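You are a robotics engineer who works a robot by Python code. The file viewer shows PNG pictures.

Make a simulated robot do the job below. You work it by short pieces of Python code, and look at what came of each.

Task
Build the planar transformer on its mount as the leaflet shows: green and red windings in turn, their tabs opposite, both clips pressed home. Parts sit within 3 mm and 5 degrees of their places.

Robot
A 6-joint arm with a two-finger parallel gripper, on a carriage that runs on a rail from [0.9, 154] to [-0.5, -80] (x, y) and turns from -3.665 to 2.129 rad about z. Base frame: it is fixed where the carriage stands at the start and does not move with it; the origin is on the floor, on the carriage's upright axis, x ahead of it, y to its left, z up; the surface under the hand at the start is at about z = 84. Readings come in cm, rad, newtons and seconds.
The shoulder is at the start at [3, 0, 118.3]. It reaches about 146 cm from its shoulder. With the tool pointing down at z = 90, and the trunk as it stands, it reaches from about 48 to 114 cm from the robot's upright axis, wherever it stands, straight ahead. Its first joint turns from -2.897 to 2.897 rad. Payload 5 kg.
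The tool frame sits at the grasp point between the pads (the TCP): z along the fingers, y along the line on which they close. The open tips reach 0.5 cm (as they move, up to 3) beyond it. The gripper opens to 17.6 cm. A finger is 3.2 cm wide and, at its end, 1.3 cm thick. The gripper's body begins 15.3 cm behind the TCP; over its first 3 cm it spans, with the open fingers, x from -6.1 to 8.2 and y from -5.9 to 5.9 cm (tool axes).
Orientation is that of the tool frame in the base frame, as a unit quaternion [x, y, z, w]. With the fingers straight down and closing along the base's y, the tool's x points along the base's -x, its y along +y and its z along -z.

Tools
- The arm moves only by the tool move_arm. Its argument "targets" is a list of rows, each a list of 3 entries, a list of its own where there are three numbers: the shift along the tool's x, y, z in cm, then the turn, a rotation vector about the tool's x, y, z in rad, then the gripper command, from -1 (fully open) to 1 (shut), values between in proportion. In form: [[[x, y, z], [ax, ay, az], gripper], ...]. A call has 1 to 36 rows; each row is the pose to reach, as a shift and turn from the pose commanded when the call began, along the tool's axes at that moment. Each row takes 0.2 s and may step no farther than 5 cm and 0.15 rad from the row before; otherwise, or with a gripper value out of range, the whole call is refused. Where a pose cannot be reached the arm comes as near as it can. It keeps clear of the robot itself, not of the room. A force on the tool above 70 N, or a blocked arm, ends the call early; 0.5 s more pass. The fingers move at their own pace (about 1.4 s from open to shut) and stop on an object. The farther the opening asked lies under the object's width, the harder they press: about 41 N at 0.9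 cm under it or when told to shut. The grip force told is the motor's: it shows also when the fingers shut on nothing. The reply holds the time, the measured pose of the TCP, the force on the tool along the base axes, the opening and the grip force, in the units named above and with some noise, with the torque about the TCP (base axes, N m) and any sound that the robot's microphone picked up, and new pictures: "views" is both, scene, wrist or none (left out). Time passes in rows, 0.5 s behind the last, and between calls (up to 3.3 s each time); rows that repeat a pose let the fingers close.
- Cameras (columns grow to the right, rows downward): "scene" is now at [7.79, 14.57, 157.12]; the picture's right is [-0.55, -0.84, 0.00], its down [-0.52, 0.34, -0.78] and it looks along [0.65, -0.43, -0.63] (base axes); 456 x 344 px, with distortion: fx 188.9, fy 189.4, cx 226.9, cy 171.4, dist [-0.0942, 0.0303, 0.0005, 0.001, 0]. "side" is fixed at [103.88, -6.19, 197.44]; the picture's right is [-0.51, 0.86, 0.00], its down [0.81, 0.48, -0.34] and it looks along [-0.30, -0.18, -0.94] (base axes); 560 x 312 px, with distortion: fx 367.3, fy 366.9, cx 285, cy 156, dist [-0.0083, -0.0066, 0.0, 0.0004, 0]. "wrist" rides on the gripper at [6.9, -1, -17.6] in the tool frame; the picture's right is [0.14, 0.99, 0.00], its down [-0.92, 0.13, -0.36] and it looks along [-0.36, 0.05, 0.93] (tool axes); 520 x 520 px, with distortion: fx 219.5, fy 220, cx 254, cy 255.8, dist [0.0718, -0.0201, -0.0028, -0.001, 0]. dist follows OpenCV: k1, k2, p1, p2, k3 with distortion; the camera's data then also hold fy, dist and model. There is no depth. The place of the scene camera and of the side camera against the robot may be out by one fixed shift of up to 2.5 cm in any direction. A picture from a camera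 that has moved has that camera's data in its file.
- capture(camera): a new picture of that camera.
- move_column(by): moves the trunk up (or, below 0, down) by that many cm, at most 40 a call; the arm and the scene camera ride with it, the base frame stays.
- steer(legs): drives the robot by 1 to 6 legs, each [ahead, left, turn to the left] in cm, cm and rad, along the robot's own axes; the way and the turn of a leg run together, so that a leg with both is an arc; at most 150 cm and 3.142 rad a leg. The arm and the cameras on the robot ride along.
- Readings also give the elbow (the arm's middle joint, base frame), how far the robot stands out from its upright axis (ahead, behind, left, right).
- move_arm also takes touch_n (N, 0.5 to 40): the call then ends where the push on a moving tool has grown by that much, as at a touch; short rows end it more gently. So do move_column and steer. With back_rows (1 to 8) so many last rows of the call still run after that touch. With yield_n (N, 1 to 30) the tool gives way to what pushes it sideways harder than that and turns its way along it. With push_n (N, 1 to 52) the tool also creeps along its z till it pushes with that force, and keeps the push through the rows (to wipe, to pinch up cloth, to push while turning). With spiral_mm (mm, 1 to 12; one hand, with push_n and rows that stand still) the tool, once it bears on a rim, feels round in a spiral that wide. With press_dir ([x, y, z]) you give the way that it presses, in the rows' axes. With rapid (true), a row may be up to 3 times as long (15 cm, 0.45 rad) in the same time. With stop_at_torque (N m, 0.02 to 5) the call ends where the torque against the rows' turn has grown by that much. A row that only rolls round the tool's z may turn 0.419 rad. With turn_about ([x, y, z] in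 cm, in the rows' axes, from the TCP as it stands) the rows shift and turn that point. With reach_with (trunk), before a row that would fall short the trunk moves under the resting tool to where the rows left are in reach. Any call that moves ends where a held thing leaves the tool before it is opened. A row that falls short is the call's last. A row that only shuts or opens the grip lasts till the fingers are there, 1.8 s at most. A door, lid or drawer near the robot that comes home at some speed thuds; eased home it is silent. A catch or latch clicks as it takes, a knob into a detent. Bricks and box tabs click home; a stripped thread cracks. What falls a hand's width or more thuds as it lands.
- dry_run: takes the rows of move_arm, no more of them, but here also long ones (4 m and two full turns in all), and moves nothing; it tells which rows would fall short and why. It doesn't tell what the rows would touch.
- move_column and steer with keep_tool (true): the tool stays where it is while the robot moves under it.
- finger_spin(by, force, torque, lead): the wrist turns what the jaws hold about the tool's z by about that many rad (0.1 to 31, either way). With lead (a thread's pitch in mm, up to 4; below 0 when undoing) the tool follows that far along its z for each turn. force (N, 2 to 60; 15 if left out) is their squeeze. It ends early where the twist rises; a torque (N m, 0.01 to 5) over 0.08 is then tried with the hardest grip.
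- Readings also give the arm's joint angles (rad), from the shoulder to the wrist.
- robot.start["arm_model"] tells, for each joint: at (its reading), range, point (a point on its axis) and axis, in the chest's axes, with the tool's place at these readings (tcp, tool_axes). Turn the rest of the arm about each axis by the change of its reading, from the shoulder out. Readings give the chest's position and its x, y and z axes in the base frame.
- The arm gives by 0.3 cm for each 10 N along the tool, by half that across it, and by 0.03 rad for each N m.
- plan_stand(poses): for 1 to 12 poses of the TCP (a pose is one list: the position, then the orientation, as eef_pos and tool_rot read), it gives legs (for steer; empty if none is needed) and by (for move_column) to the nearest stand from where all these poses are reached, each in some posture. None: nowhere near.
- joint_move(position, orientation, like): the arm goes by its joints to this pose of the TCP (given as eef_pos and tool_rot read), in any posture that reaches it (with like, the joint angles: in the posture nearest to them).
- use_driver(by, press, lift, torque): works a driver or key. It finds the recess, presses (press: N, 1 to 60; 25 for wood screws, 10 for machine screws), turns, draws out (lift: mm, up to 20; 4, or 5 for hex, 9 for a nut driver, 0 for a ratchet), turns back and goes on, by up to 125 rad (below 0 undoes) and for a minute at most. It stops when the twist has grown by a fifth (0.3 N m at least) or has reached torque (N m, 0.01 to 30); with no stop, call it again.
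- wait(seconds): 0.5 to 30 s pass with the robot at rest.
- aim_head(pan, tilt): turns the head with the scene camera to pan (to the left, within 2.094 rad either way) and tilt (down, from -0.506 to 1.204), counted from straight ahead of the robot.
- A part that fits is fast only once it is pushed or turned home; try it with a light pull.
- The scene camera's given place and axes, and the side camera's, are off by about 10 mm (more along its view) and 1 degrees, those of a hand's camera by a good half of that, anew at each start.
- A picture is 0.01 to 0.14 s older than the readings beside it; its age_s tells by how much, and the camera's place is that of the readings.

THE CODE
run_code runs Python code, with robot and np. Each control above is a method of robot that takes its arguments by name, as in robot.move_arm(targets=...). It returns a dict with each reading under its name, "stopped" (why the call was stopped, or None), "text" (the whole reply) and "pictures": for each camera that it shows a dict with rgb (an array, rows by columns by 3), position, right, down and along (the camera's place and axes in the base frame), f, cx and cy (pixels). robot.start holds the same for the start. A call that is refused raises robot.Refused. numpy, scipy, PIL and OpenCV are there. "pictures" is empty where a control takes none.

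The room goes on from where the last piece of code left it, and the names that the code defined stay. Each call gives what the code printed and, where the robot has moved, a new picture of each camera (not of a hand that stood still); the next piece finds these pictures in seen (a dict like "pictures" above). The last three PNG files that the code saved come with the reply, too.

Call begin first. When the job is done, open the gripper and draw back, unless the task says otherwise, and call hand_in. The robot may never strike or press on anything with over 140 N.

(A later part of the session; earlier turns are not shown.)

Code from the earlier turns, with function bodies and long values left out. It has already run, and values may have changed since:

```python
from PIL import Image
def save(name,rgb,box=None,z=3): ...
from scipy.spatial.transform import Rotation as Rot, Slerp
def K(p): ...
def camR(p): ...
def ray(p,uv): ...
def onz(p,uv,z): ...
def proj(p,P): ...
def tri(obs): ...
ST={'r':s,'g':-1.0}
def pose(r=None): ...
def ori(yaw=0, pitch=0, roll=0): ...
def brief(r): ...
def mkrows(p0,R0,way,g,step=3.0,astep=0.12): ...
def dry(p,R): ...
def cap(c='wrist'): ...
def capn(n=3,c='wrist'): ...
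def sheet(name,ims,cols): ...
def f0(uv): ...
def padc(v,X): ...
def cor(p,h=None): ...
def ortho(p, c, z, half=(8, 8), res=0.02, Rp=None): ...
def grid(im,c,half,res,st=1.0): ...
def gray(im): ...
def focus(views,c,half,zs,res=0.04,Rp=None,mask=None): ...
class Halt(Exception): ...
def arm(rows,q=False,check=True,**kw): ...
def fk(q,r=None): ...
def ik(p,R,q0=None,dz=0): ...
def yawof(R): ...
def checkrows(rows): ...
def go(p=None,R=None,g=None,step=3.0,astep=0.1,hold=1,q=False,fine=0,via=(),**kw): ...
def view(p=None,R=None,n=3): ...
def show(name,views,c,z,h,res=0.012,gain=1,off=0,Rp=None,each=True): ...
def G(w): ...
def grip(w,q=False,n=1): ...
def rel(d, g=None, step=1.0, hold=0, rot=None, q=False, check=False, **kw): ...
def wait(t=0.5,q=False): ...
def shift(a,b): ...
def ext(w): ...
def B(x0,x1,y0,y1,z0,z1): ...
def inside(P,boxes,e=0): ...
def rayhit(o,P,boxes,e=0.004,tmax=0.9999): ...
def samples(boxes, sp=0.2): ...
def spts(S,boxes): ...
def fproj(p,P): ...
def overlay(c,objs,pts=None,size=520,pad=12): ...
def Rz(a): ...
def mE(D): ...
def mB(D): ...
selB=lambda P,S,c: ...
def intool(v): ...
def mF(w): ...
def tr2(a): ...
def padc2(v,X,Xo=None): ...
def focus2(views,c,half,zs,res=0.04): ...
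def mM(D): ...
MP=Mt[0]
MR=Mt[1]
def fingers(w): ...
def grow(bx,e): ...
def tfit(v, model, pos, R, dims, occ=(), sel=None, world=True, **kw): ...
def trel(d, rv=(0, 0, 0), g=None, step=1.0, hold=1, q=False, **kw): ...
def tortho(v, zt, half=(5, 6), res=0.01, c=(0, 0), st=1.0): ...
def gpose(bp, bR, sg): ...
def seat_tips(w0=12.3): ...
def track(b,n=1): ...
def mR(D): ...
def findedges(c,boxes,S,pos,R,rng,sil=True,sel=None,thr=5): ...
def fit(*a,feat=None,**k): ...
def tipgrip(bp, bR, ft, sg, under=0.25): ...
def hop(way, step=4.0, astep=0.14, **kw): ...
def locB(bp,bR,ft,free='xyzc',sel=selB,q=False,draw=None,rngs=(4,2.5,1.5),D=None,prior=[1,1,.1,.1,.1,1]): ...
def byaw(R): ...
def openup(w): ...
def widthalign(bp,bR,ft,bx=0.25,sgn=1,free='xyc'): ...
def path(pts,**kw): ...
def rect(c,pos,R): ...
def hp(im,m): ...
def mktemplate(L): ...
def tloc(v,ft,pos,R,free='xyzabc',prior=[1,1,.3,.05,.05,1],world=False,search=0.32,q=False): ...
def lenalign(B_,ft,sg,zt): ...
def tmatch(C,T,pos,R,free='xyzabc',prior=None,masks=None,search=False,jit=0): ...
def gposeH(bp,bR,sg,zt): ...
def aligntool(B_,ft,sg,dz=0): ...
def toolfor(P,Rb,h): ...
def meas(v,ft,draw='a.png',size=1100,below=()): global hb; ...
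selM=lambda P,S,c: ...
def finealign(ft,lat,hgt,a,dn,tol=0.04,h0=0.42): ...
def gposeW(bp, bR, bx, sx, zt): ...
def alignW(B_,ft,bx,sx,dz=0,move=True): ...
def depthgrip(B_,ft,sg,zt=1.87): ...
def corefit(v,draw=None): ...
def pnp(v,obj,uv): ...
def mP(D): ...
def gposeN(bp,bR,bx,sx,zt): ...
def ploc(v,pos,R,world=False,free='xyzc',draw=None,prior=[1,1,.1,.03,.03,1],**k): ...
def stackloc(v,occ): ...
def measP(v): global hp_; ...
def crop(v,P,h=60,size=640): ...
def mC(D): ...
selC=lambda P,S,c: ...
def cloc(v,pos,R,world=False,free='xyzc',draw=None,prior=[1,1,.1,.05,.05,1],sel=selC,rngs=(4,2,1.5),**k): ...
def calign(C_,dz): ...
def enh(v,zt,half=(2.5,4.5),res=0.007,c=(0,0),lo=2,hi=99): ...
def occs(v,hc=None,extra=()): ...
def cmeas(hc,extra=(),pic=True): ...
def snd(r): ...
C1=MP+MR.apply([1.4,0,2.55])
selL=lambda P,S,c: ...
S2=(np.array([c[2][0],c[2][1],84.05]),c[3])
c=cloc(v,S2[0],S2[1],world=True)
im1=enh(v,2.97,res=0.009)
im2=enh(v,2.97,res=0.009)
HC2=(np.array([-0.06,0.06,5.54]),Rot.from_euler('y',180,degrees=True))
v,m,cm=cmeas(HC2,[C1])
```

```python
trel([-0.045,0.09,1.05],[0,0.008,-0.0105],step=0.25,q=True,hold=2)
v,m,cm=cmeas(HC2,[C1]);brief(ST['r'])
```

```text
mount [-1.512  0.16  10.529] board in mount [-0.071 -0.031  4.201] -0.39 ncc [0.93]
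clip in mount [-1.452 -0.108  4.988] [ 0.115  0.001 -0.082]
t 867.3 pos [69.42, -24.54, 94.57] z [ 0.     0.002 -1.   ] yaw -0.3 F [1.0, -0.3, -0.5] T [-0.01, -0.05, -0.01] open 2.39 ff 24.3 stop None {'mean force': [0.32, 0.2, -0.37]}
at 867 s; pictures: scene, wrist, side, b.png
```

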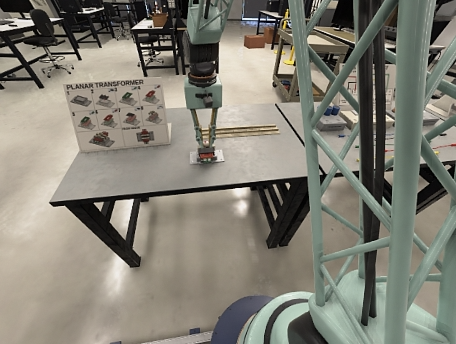

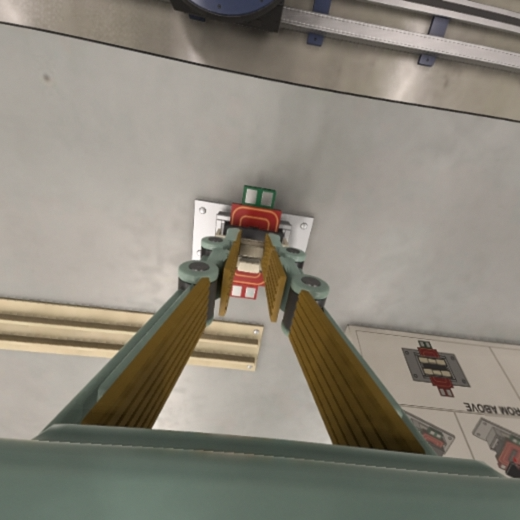

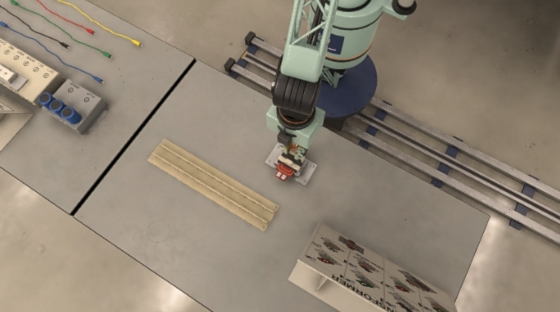

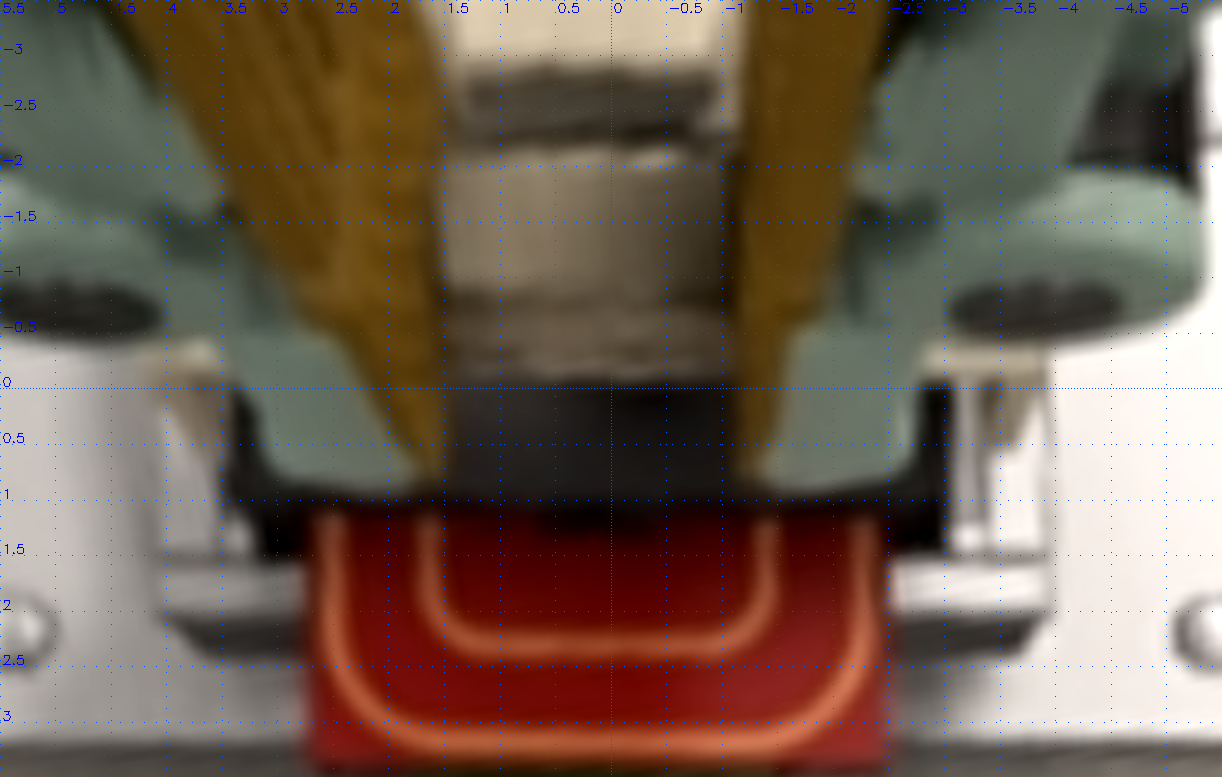

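```python
trel([-0.04,0.09,0.0],step=0.25,q=True,hold=2)
v,m,cm=cmeas(HC2,[C1],pic=False)
if abs(cm[1])>0.07 or abs(cm[0]+1.4)>0.1:
    trel([(cm[0]+1.4)*0.7,-cm[1]*0.7,0],q=True,hold=2);v,m,cm=cmeas(HC2,[C1],pic=False)
r=trel([0,0,1.5],step=0.1,touch_n=2.5)
v,m,cm=cmeas(HC2,[C1]);brief(ST['r'])
```

```text
mount [-1.448  0.016 10.603] board in mount [-0.071 -0.031  4.181] -0.61 ncc [0.96]
clip in mount [-1.388  0.036  5.063] [ 0.115  0.001 -0.109]
t 870.8 pos [69.47, -24.52, 94.19] z [ 0.     0.002 -1.   ] yaw -0.3 F [-0.5, -0.2, -0.1] T [0.03, -0.01, -0.04] open 2.39 ff 24.4 stop stopped in row 8: the force on the tool changed by as much as was asked; the commanded pose now lies on the row's line, as far along as the tool got {}
  ! ["stopped in row 8: the force on the tool changed by as much as was asked; the commanded pose now lies on the row's line, as far along as the tool got"]
  mount [-1.468  0.092 10.103] board in mount [-0.073 -0.021  4.194] -0.39 ncc [0.92]
clip in mount [-1.408 -0.039  4.563] [ 0.115  0.001 -0.082]
t 871.3 pos [69.48, -24.52, 94.19] z [ 0.     0.002 -1.   ] yaw -0.3 F [-0.1, -0.6, 0.2] T [0.02, -0.04, -0.04] open 2.39 ff 24.7 stop None {'mean force': [0.09, -0.01, 0.22]}
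at 871 s; pictures: scene, wrist, side, b.png
```

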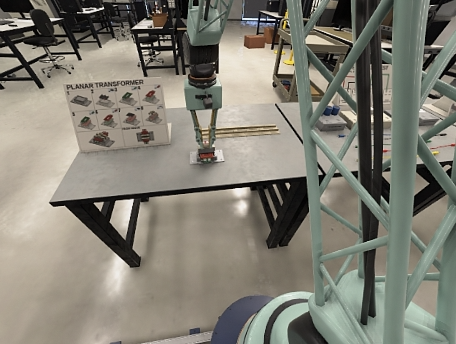

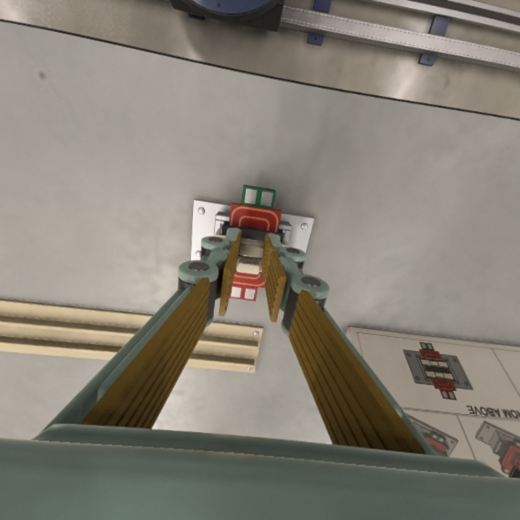

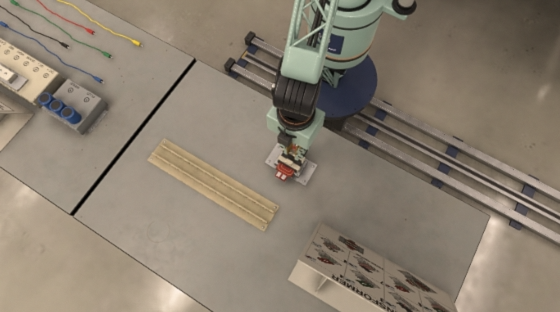

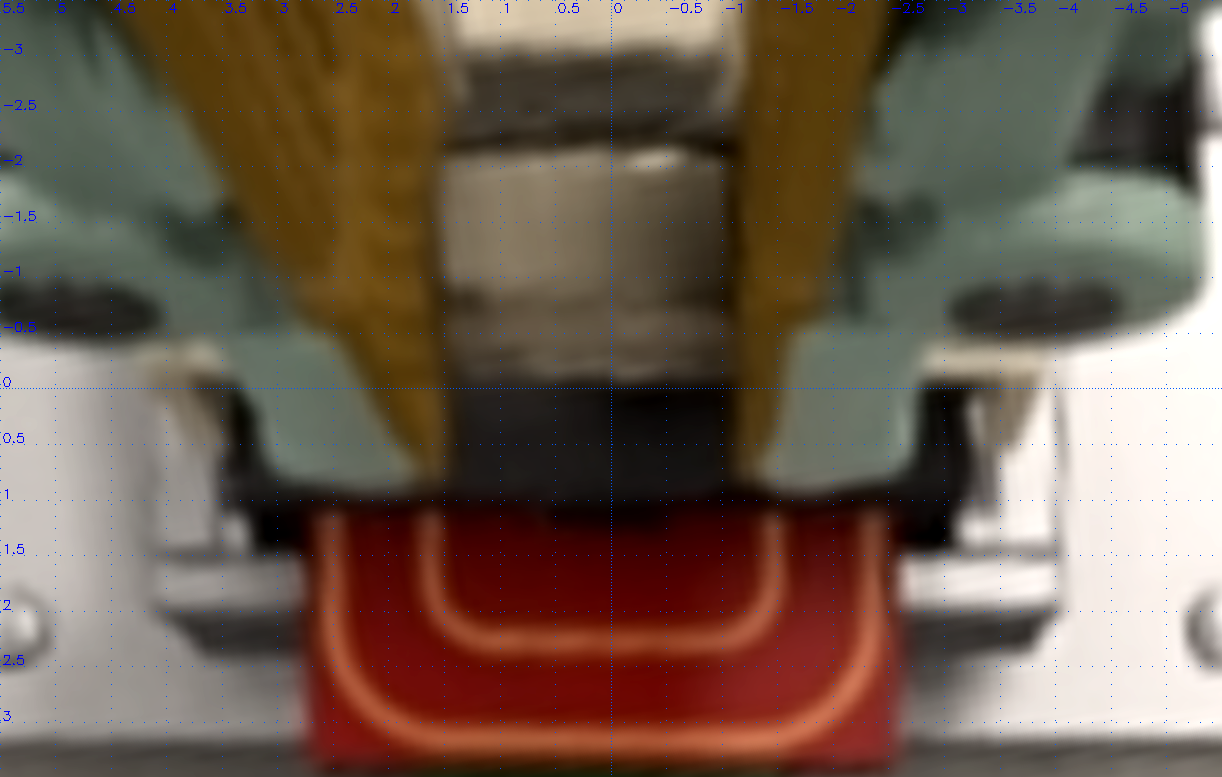

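```python
trel([0,0,-0.15],q=True)
trel([0,0.08,0],q=True,hold=2)
r=trel([0,0,1.2],step=0.1,touch_n=2.5)
v,m,cm=cmeas(HC2,[C1]);brief(ST['r'])
```

```text
t 875.2 pos [69.35, -24.59, 93.06] z [ 0.     0.002 -1.   ] yaw -0.3 F [0.5, 0.5, -0.1] T [-0.04, -0.01, -0.01] open 2.39 ff 24.1 stop None {}
  mount [-1.458  0.096  9.045] board in mount [-0.078 -0.025  4.184] -0.3 ncc [0.98]
clip in mount [-1.398 -0.041  3.505] [ 0.115  0.001 -0.067]
t 875.7 pos [69.35, -24.59, 93.07] z [ 0.     0.002 -1.   ] yaw -0.3 F [0.3, 0.5, -0.1] T [-0.02, -0.03, -0.02] open 2.39 ff 24.3 stop None {'mean force': [0.05, 0.31, 0.11]}
at 876 s; pictures: scene, wrist, side, b.png
```

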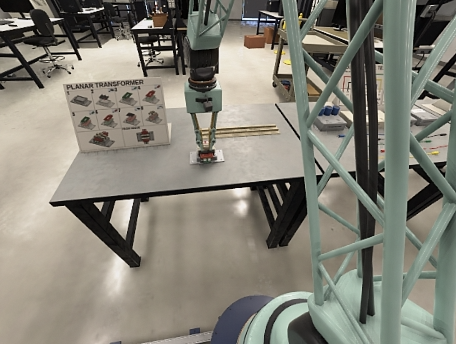

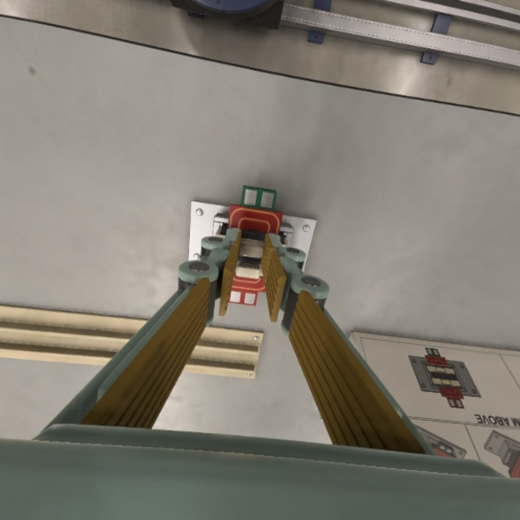

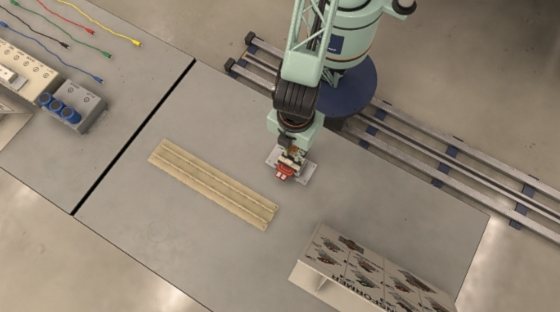

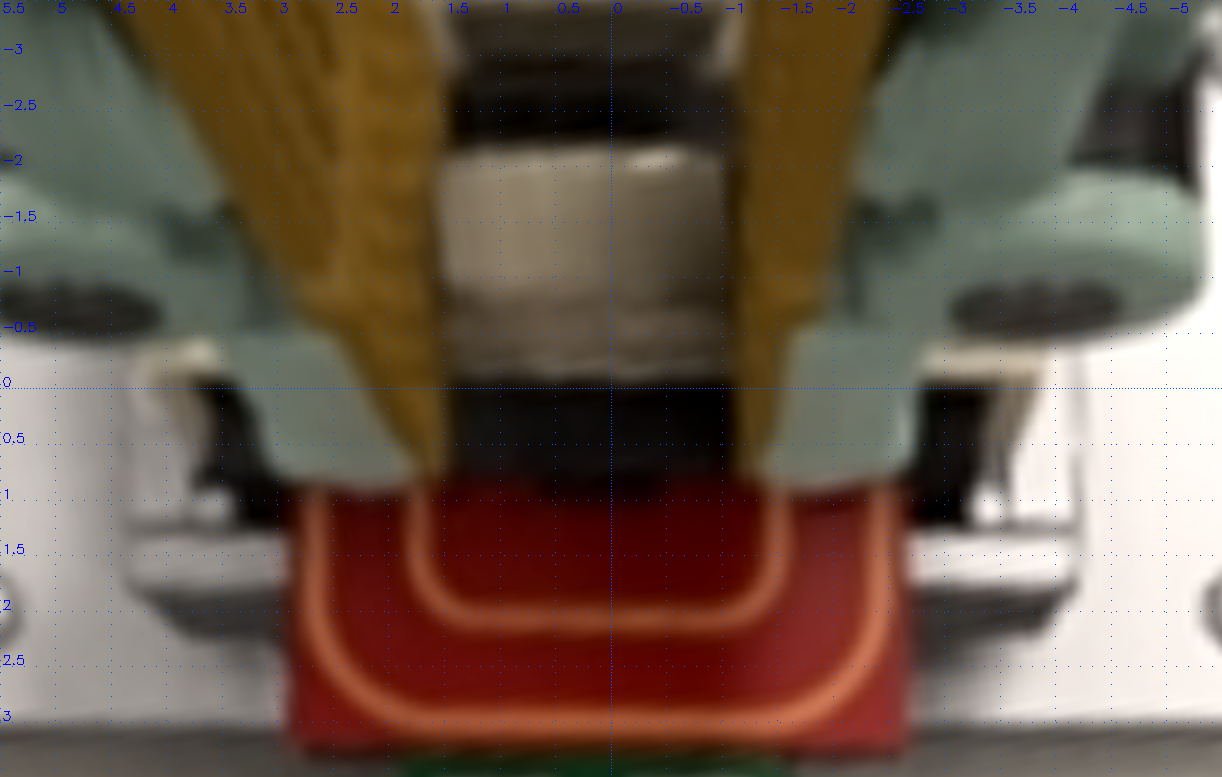

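```python
trel([0,0.04,0.35],step=0.1,q=True,hold=2)
for i in range(24):
    f=ST['r'].get('mean force',[0,0,0])
    r=trel([0,float(np.clip(f[1]*0.015,-.03,.03)),0.08],step=0.1,hold=3,q=True)
    print(r['eef_pos'],r.get('mean force'),r['torque'],r['opening'],snd(r))
    if r['mean force'][2]>(14 if r['eef_pos'][2]<92.2 else 9): break
v,m,cm=cmeas(HC2,[C1]);brief(ST['r'])
```

```text
[69.53, -24.43, 92.72] [0.08, -0.45, 0.05] [-0.03, 0.01, -0.02] 2.39 []
[69.44, -24.47, 92.61] [0.22, -0.41, -0.26] [-0.01, 0.02, 0.01] 2.39 []
[69.44, -24.47, 92.61] [-0.08, -0.29, -0.14] [-0.04, -0.02, 0.0] 2.39 []
[69.38, -24.41, 92.46] [-0.08, -0.97, 0.31] [0.02, 0.01, -0.01] 2.39 []
[69.38, -24.4, 92.45] [-0.2, -0.69, -0.33] [-0.02, 0.01, 0.01] 2.39 []
[69.37, -24.42, 92.42] [-0.24, -0.46, 2.07] [0.06, 0.02, 0.05] 2.39 []
[69.45, -24.33, 92.3] [-0.33, -1.25, 4.97] [0.12, 0.01, 0.02] 2.39 []
[69.43, -24.37, 92.25] [-0.74, -1.88, 6.75] [0.0, 0.02, 0.06] 2.39 []
  ! ['mean force: [-0.5, -0.34, 5.94]', 'heard: snap']
[69.26, -24.47, 92.11] [-0.5, -0.34, 5.94] [-0.06, -0.03, 0.0] 2.39 ['heard: snap']
[69.26, -24.47, 92.11] [-0.69, -0.42, 5.68] [-0.08, 0.02, 0.02] 2.39 []
[69.26, -24.48, 92.11] [-2.98, 2.86, 8.53] [-0.03, 0.03, 0.02] 2.39 []
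[69.26, -24.48, 92.11] [-1.18, 0.78, 10.98] [-0.01, 0.04, 0.02] 2.39 []
[69.26, -24.47, 92.1] [-1.31, 0.03, 10.47] [-0.06, 0.01, -0.03] 2.39 []
[69.26, -24.47, 92.1] [-1.1, -0.41, 13.29] [-0.05, 0.06, 0.01] 2.39 []
[69.25, -24.48, 92.1] [-0.94, 2.65, 15.9] [-0.01, 0.04, -0.01] 2.39 []
  mount [-1.551  0.029  8.09 ] board in mount [-0.088  0.048  4.174] -0.55 ncc [0.98]
clip in mount [-1.496  0.034  2.547] [ 0.    -0.115 -0.144]
t 891.0 pos [69.25, -24.48, 92.1] z [ 0.002 -0.    -1.   ] yaw -0.5 F [-0.7, 2.4, 15.7] T [-0.03, 0.0, -0.01] open 2.39 ff 24.1 stop None {'mean force': [-1.1, 2.28, 15.75]}
at 891 s; pictures: scene, wrist, side, b.png
```

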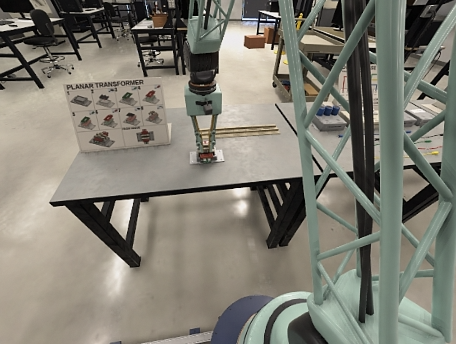

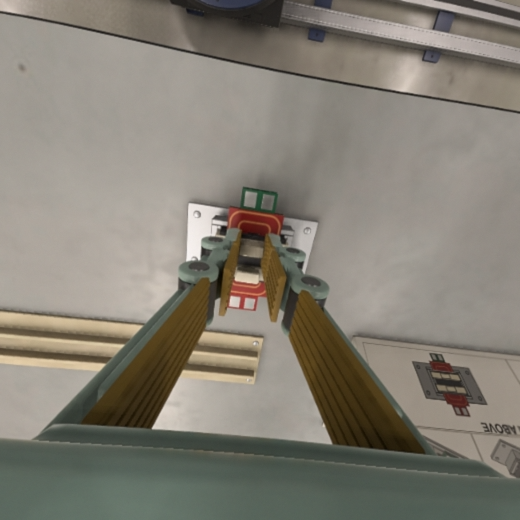

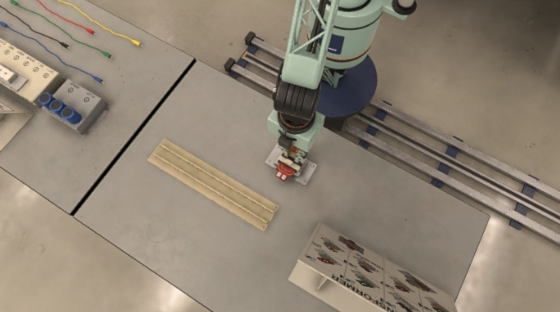

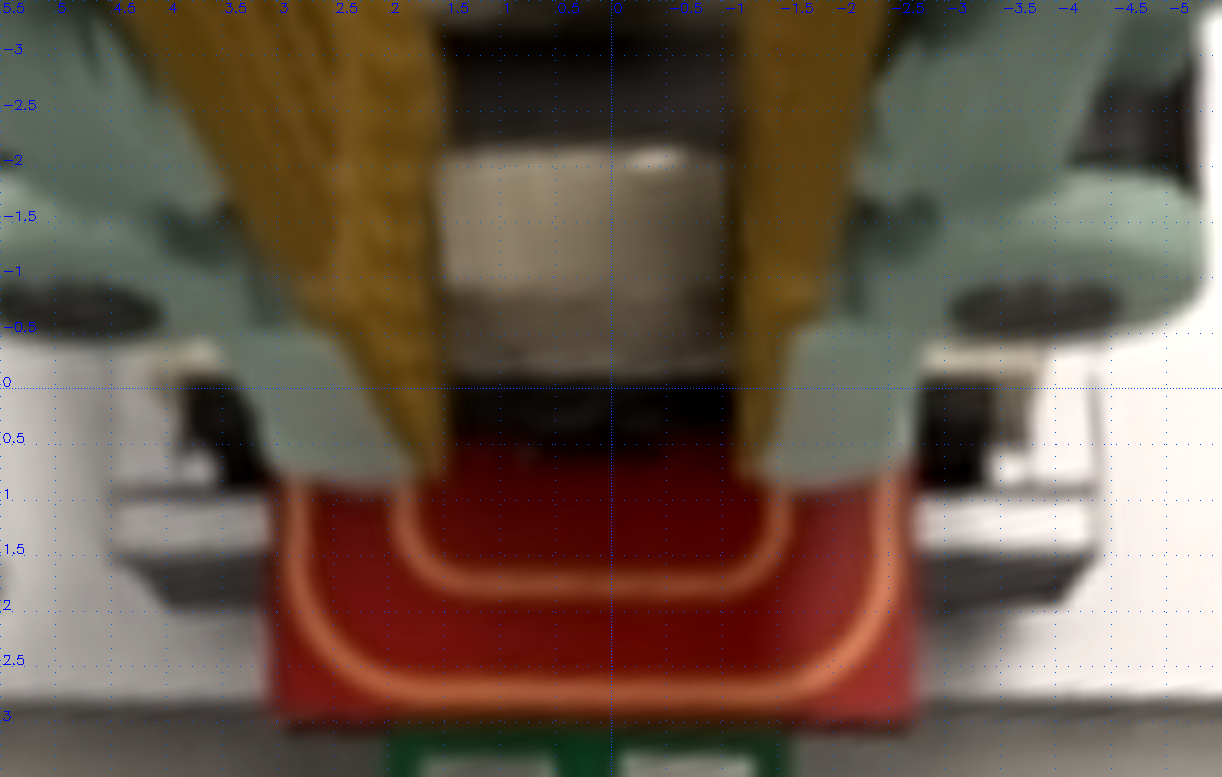

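```python
r=trel([0,0,-0.35],step=0.1,hold=3,q=True);print(r['eef_pos'],r.get('mean force'),snd(r))
for i in range(10):
    r=trel([0,0,-0.06],step=0.1,hold=3,q=True)
    print(r['eef_pos'],r.get('mean force'),r['torque'],r['opening'],snd(r))
    if r['mean force'][2]<-2.5 or r['eef_pos'][2]>92.27: break
```

```text
[69.26, -24.48, 92.1] [-3.6, 2.32, 8.31] []
[69.27, -24.47, 92.1] [-3.08, 1.06, 5.77] [-0.03, 0.03, -0.02] 2.39 []
[69.27, -24.47, 92.1] [-3.17, 0.4, 2.91] [-0.02, 0.05, -0.01] 2.39 []
[69.27, -24.47, 92.1] [-2.6, 0.39, 0.75] [-0.02, 0.01, 0.02] 2.39 []
[69.27, -24.47, 92.1] [-2.49, 0.81, 0.9] [0.0, 0.02, -0.01] 2.39 []
[69.27, -24.47, 92.1] [-2.83, 0.56, 0.89] [0.0, 0.06, -0.04] 2.39 []
[69.27, -24.47, 92.1] [-3.07, 0.36, -3.72] [-0.04, 0.04, -0.02] 2.39 []
at 898 s; pictures: scene, wrist, side
```

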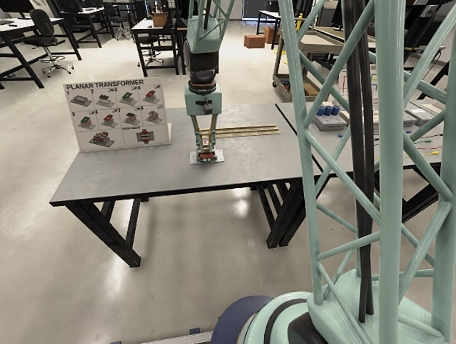

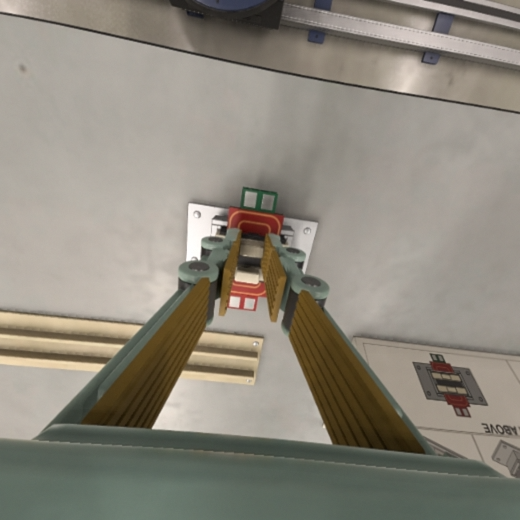

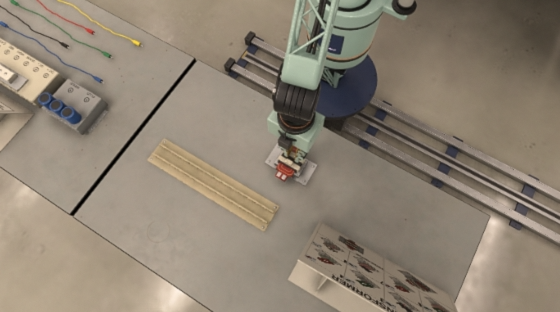

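```python
r=trel([0,0,0.05],step=0.1,hold=2,q=True)
openup(4.0);brief(ST['r']);print(snd(ST['r']))
r=trel([0,0,-3.2],step=0.5,q=True);print(snd(r))
openup(13)
v=view((73,-24.45,95.5),ori(-0.4))
C2=MP+MR.apply([-1.45,0,2.55])
m,a=stackloc(v,occs(v,None,[C1,C2]))
for C in (C1,C2):
    c=cloc(v,C,MR,world=True)
    print('clip in mount',m[1].inv().apply(c[0]-m[0]),(m[1].inv()*c[1]).as_rotvec(degrees=True))
Image.fromarray(crop(v,MP+[0,0,4],h=75,size=1000).astype(np.uint8)).save('a.png')
# side look at the stack
go((74,-36,98),ori(-0.4),q=True)
go((72,-40,96),ori(90),q=True)
v2=view((71,-36,90.5),ori(90,45));brief(ST['r'])
Image.fromarray(crop(v2,MP+[0,0,3.5],h=65,size=1000).astype(np.uint8)).save('b.png')
```

```text
t 899.6 pos [69.51, -24.5, 92.14] z [-0.002 -0.002 -1.   ] yaw -0.3 F [0.6, 0.5, 0.5] T [-0.01, -0.01, 0.02] open 3.98 ff 0.0 stop None {'mean force': [-0.72, 0.26, -0.82]}
[]
[]
  mount [ 2.029  0.067 11.646] board in mount [-0.001  0.061  4.17 ] -0.47 ncc [0.97]
  tool frame [0.541 0.108 9.115] | base [ 72.344 -24.427  86.557] yaw -0.88 n [-0.  0.  1.] {}
clip in mount [1.498 0.043 2.525] [-0.002 -0.001 -0.621]
  tool frame [3.359 0.078 9.093] | base [ 69.525 -24.44   86.591] yaw -0.57 n [-0.  0.  1.] {}
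clip in mount [-1.32   0.018  2.559] [-0.001 -0.001 -0.315]
t 911.9 pos [71.22, -35.97, 90.43] z [ 0.003  0.709 -0.705] yaw 89.7 F [-0.5, 0.0, 1.5] T [0.01, -0.01, 0.01] open 13.03 ff 0.0 stop None {'mean force': [-0.1, -0.16, 0.06]}
at 912 s; pictures: scene, wrist, side, a.png, b.png
```

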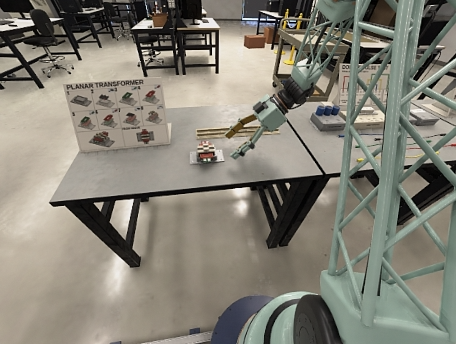

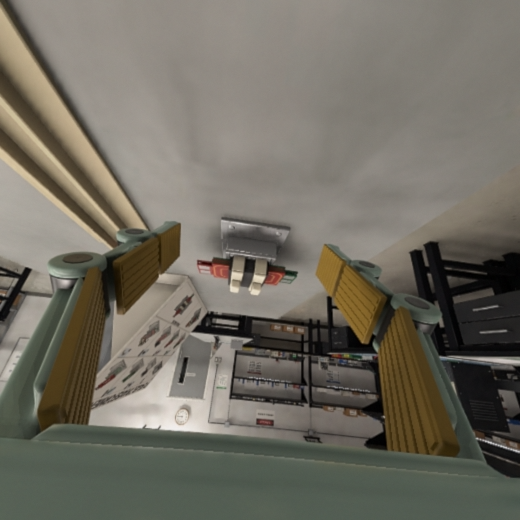

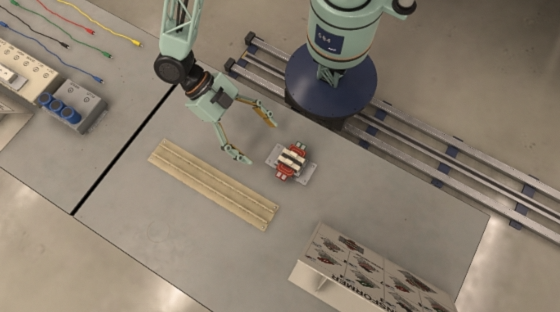

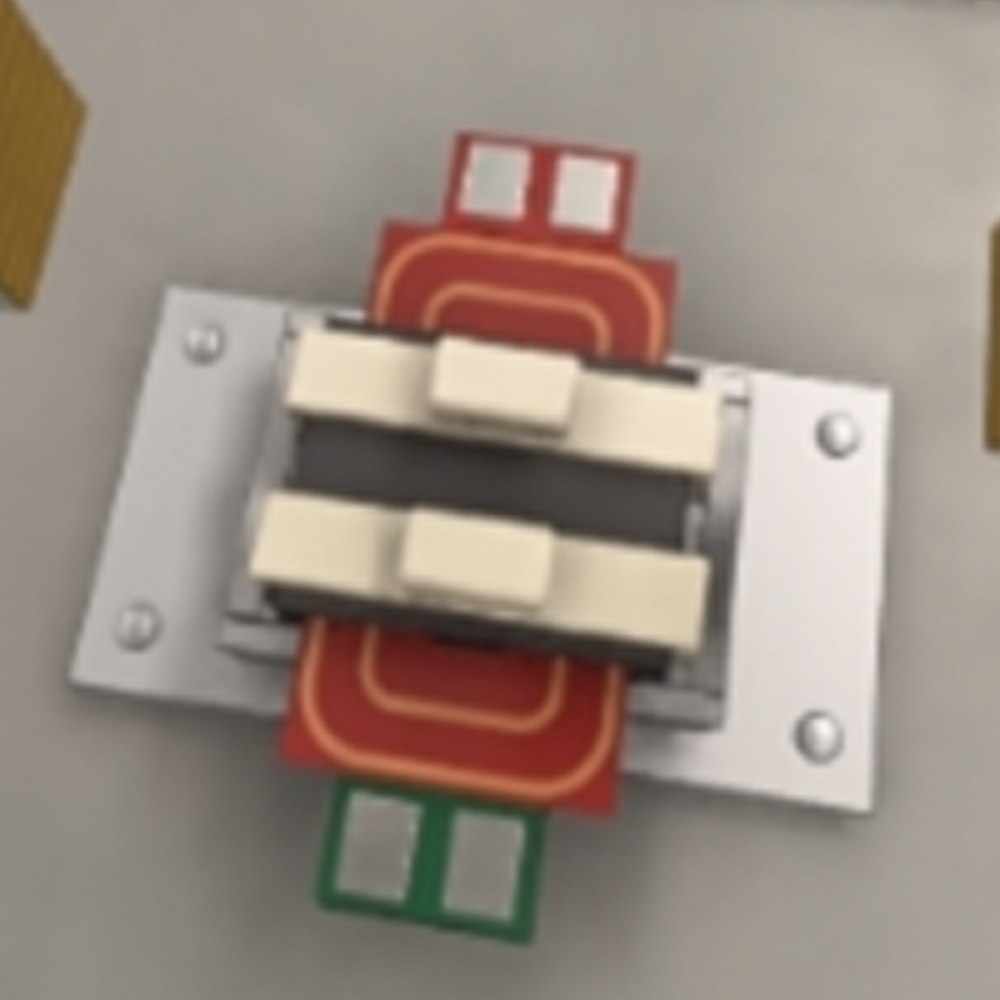

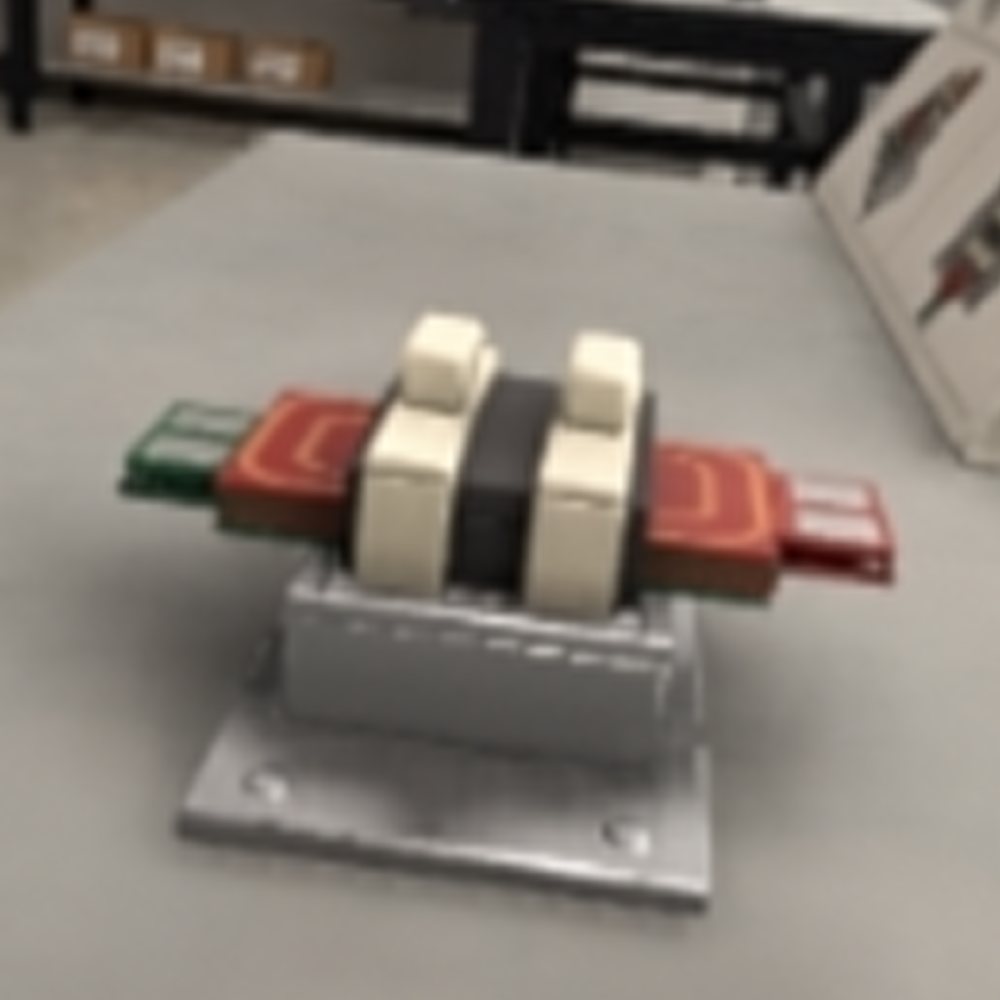

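```python
go((71,-42,98),ori(90,45),q=True)
go((71,-42,102),ori(90),q=True)
go((70,-36,110),ori(0),q=True)
openup(16)
r=wait(2);print(snd(r))
v=view()
Image.fromarray(crop(v,MP+[0,0,4],h=55,size=800).astype(np.uint8)).save('a.png')
```

```text
t 922.4 pos [70.16, -35.89, 109.94] z [-0.004 -0.006 -1.   ] yaw -0.1 F [0.2, 0.2, 0.1] T [-0.02, -0.02, 0.0] open 15.94 ff 0.1 stop None {'mean force': [-0.29, -0.23, 0.13]}
[]
at 923 s; pictures: scene, wrist, side, a.png
```

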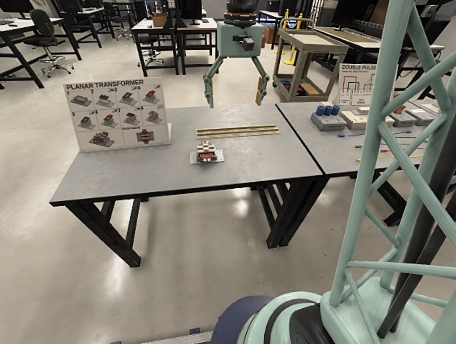

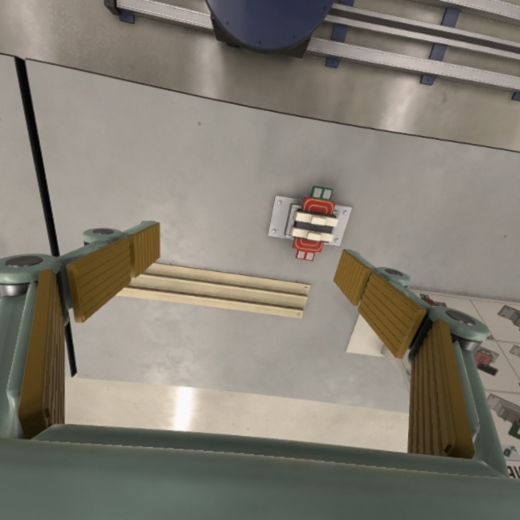

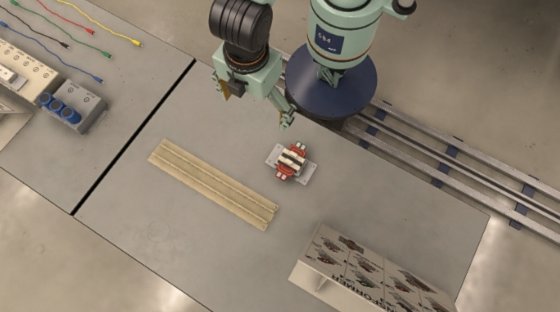

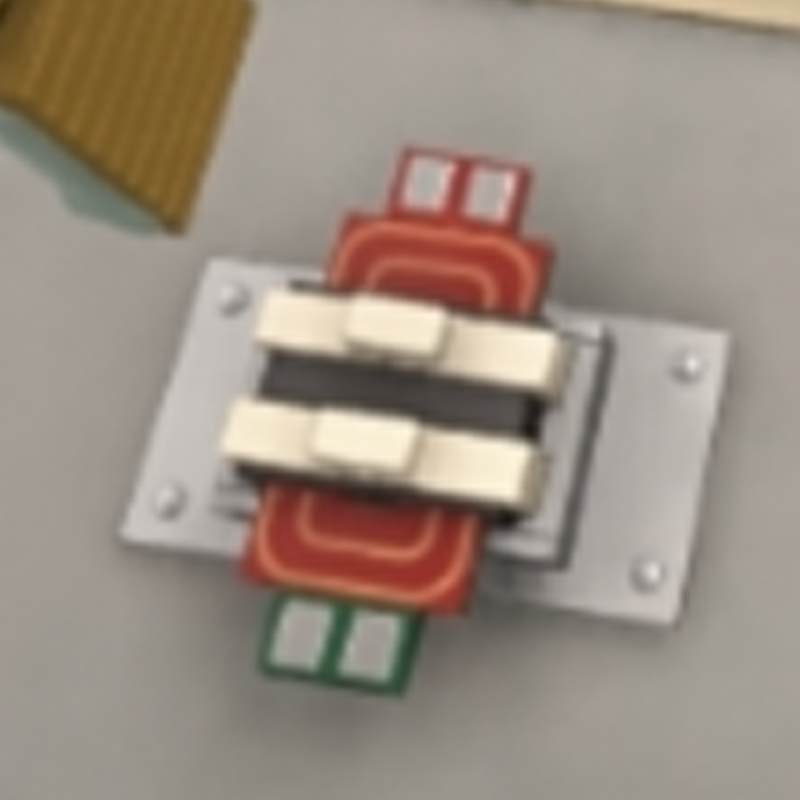

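Request:
hand_in()

```text
Handed in.
```

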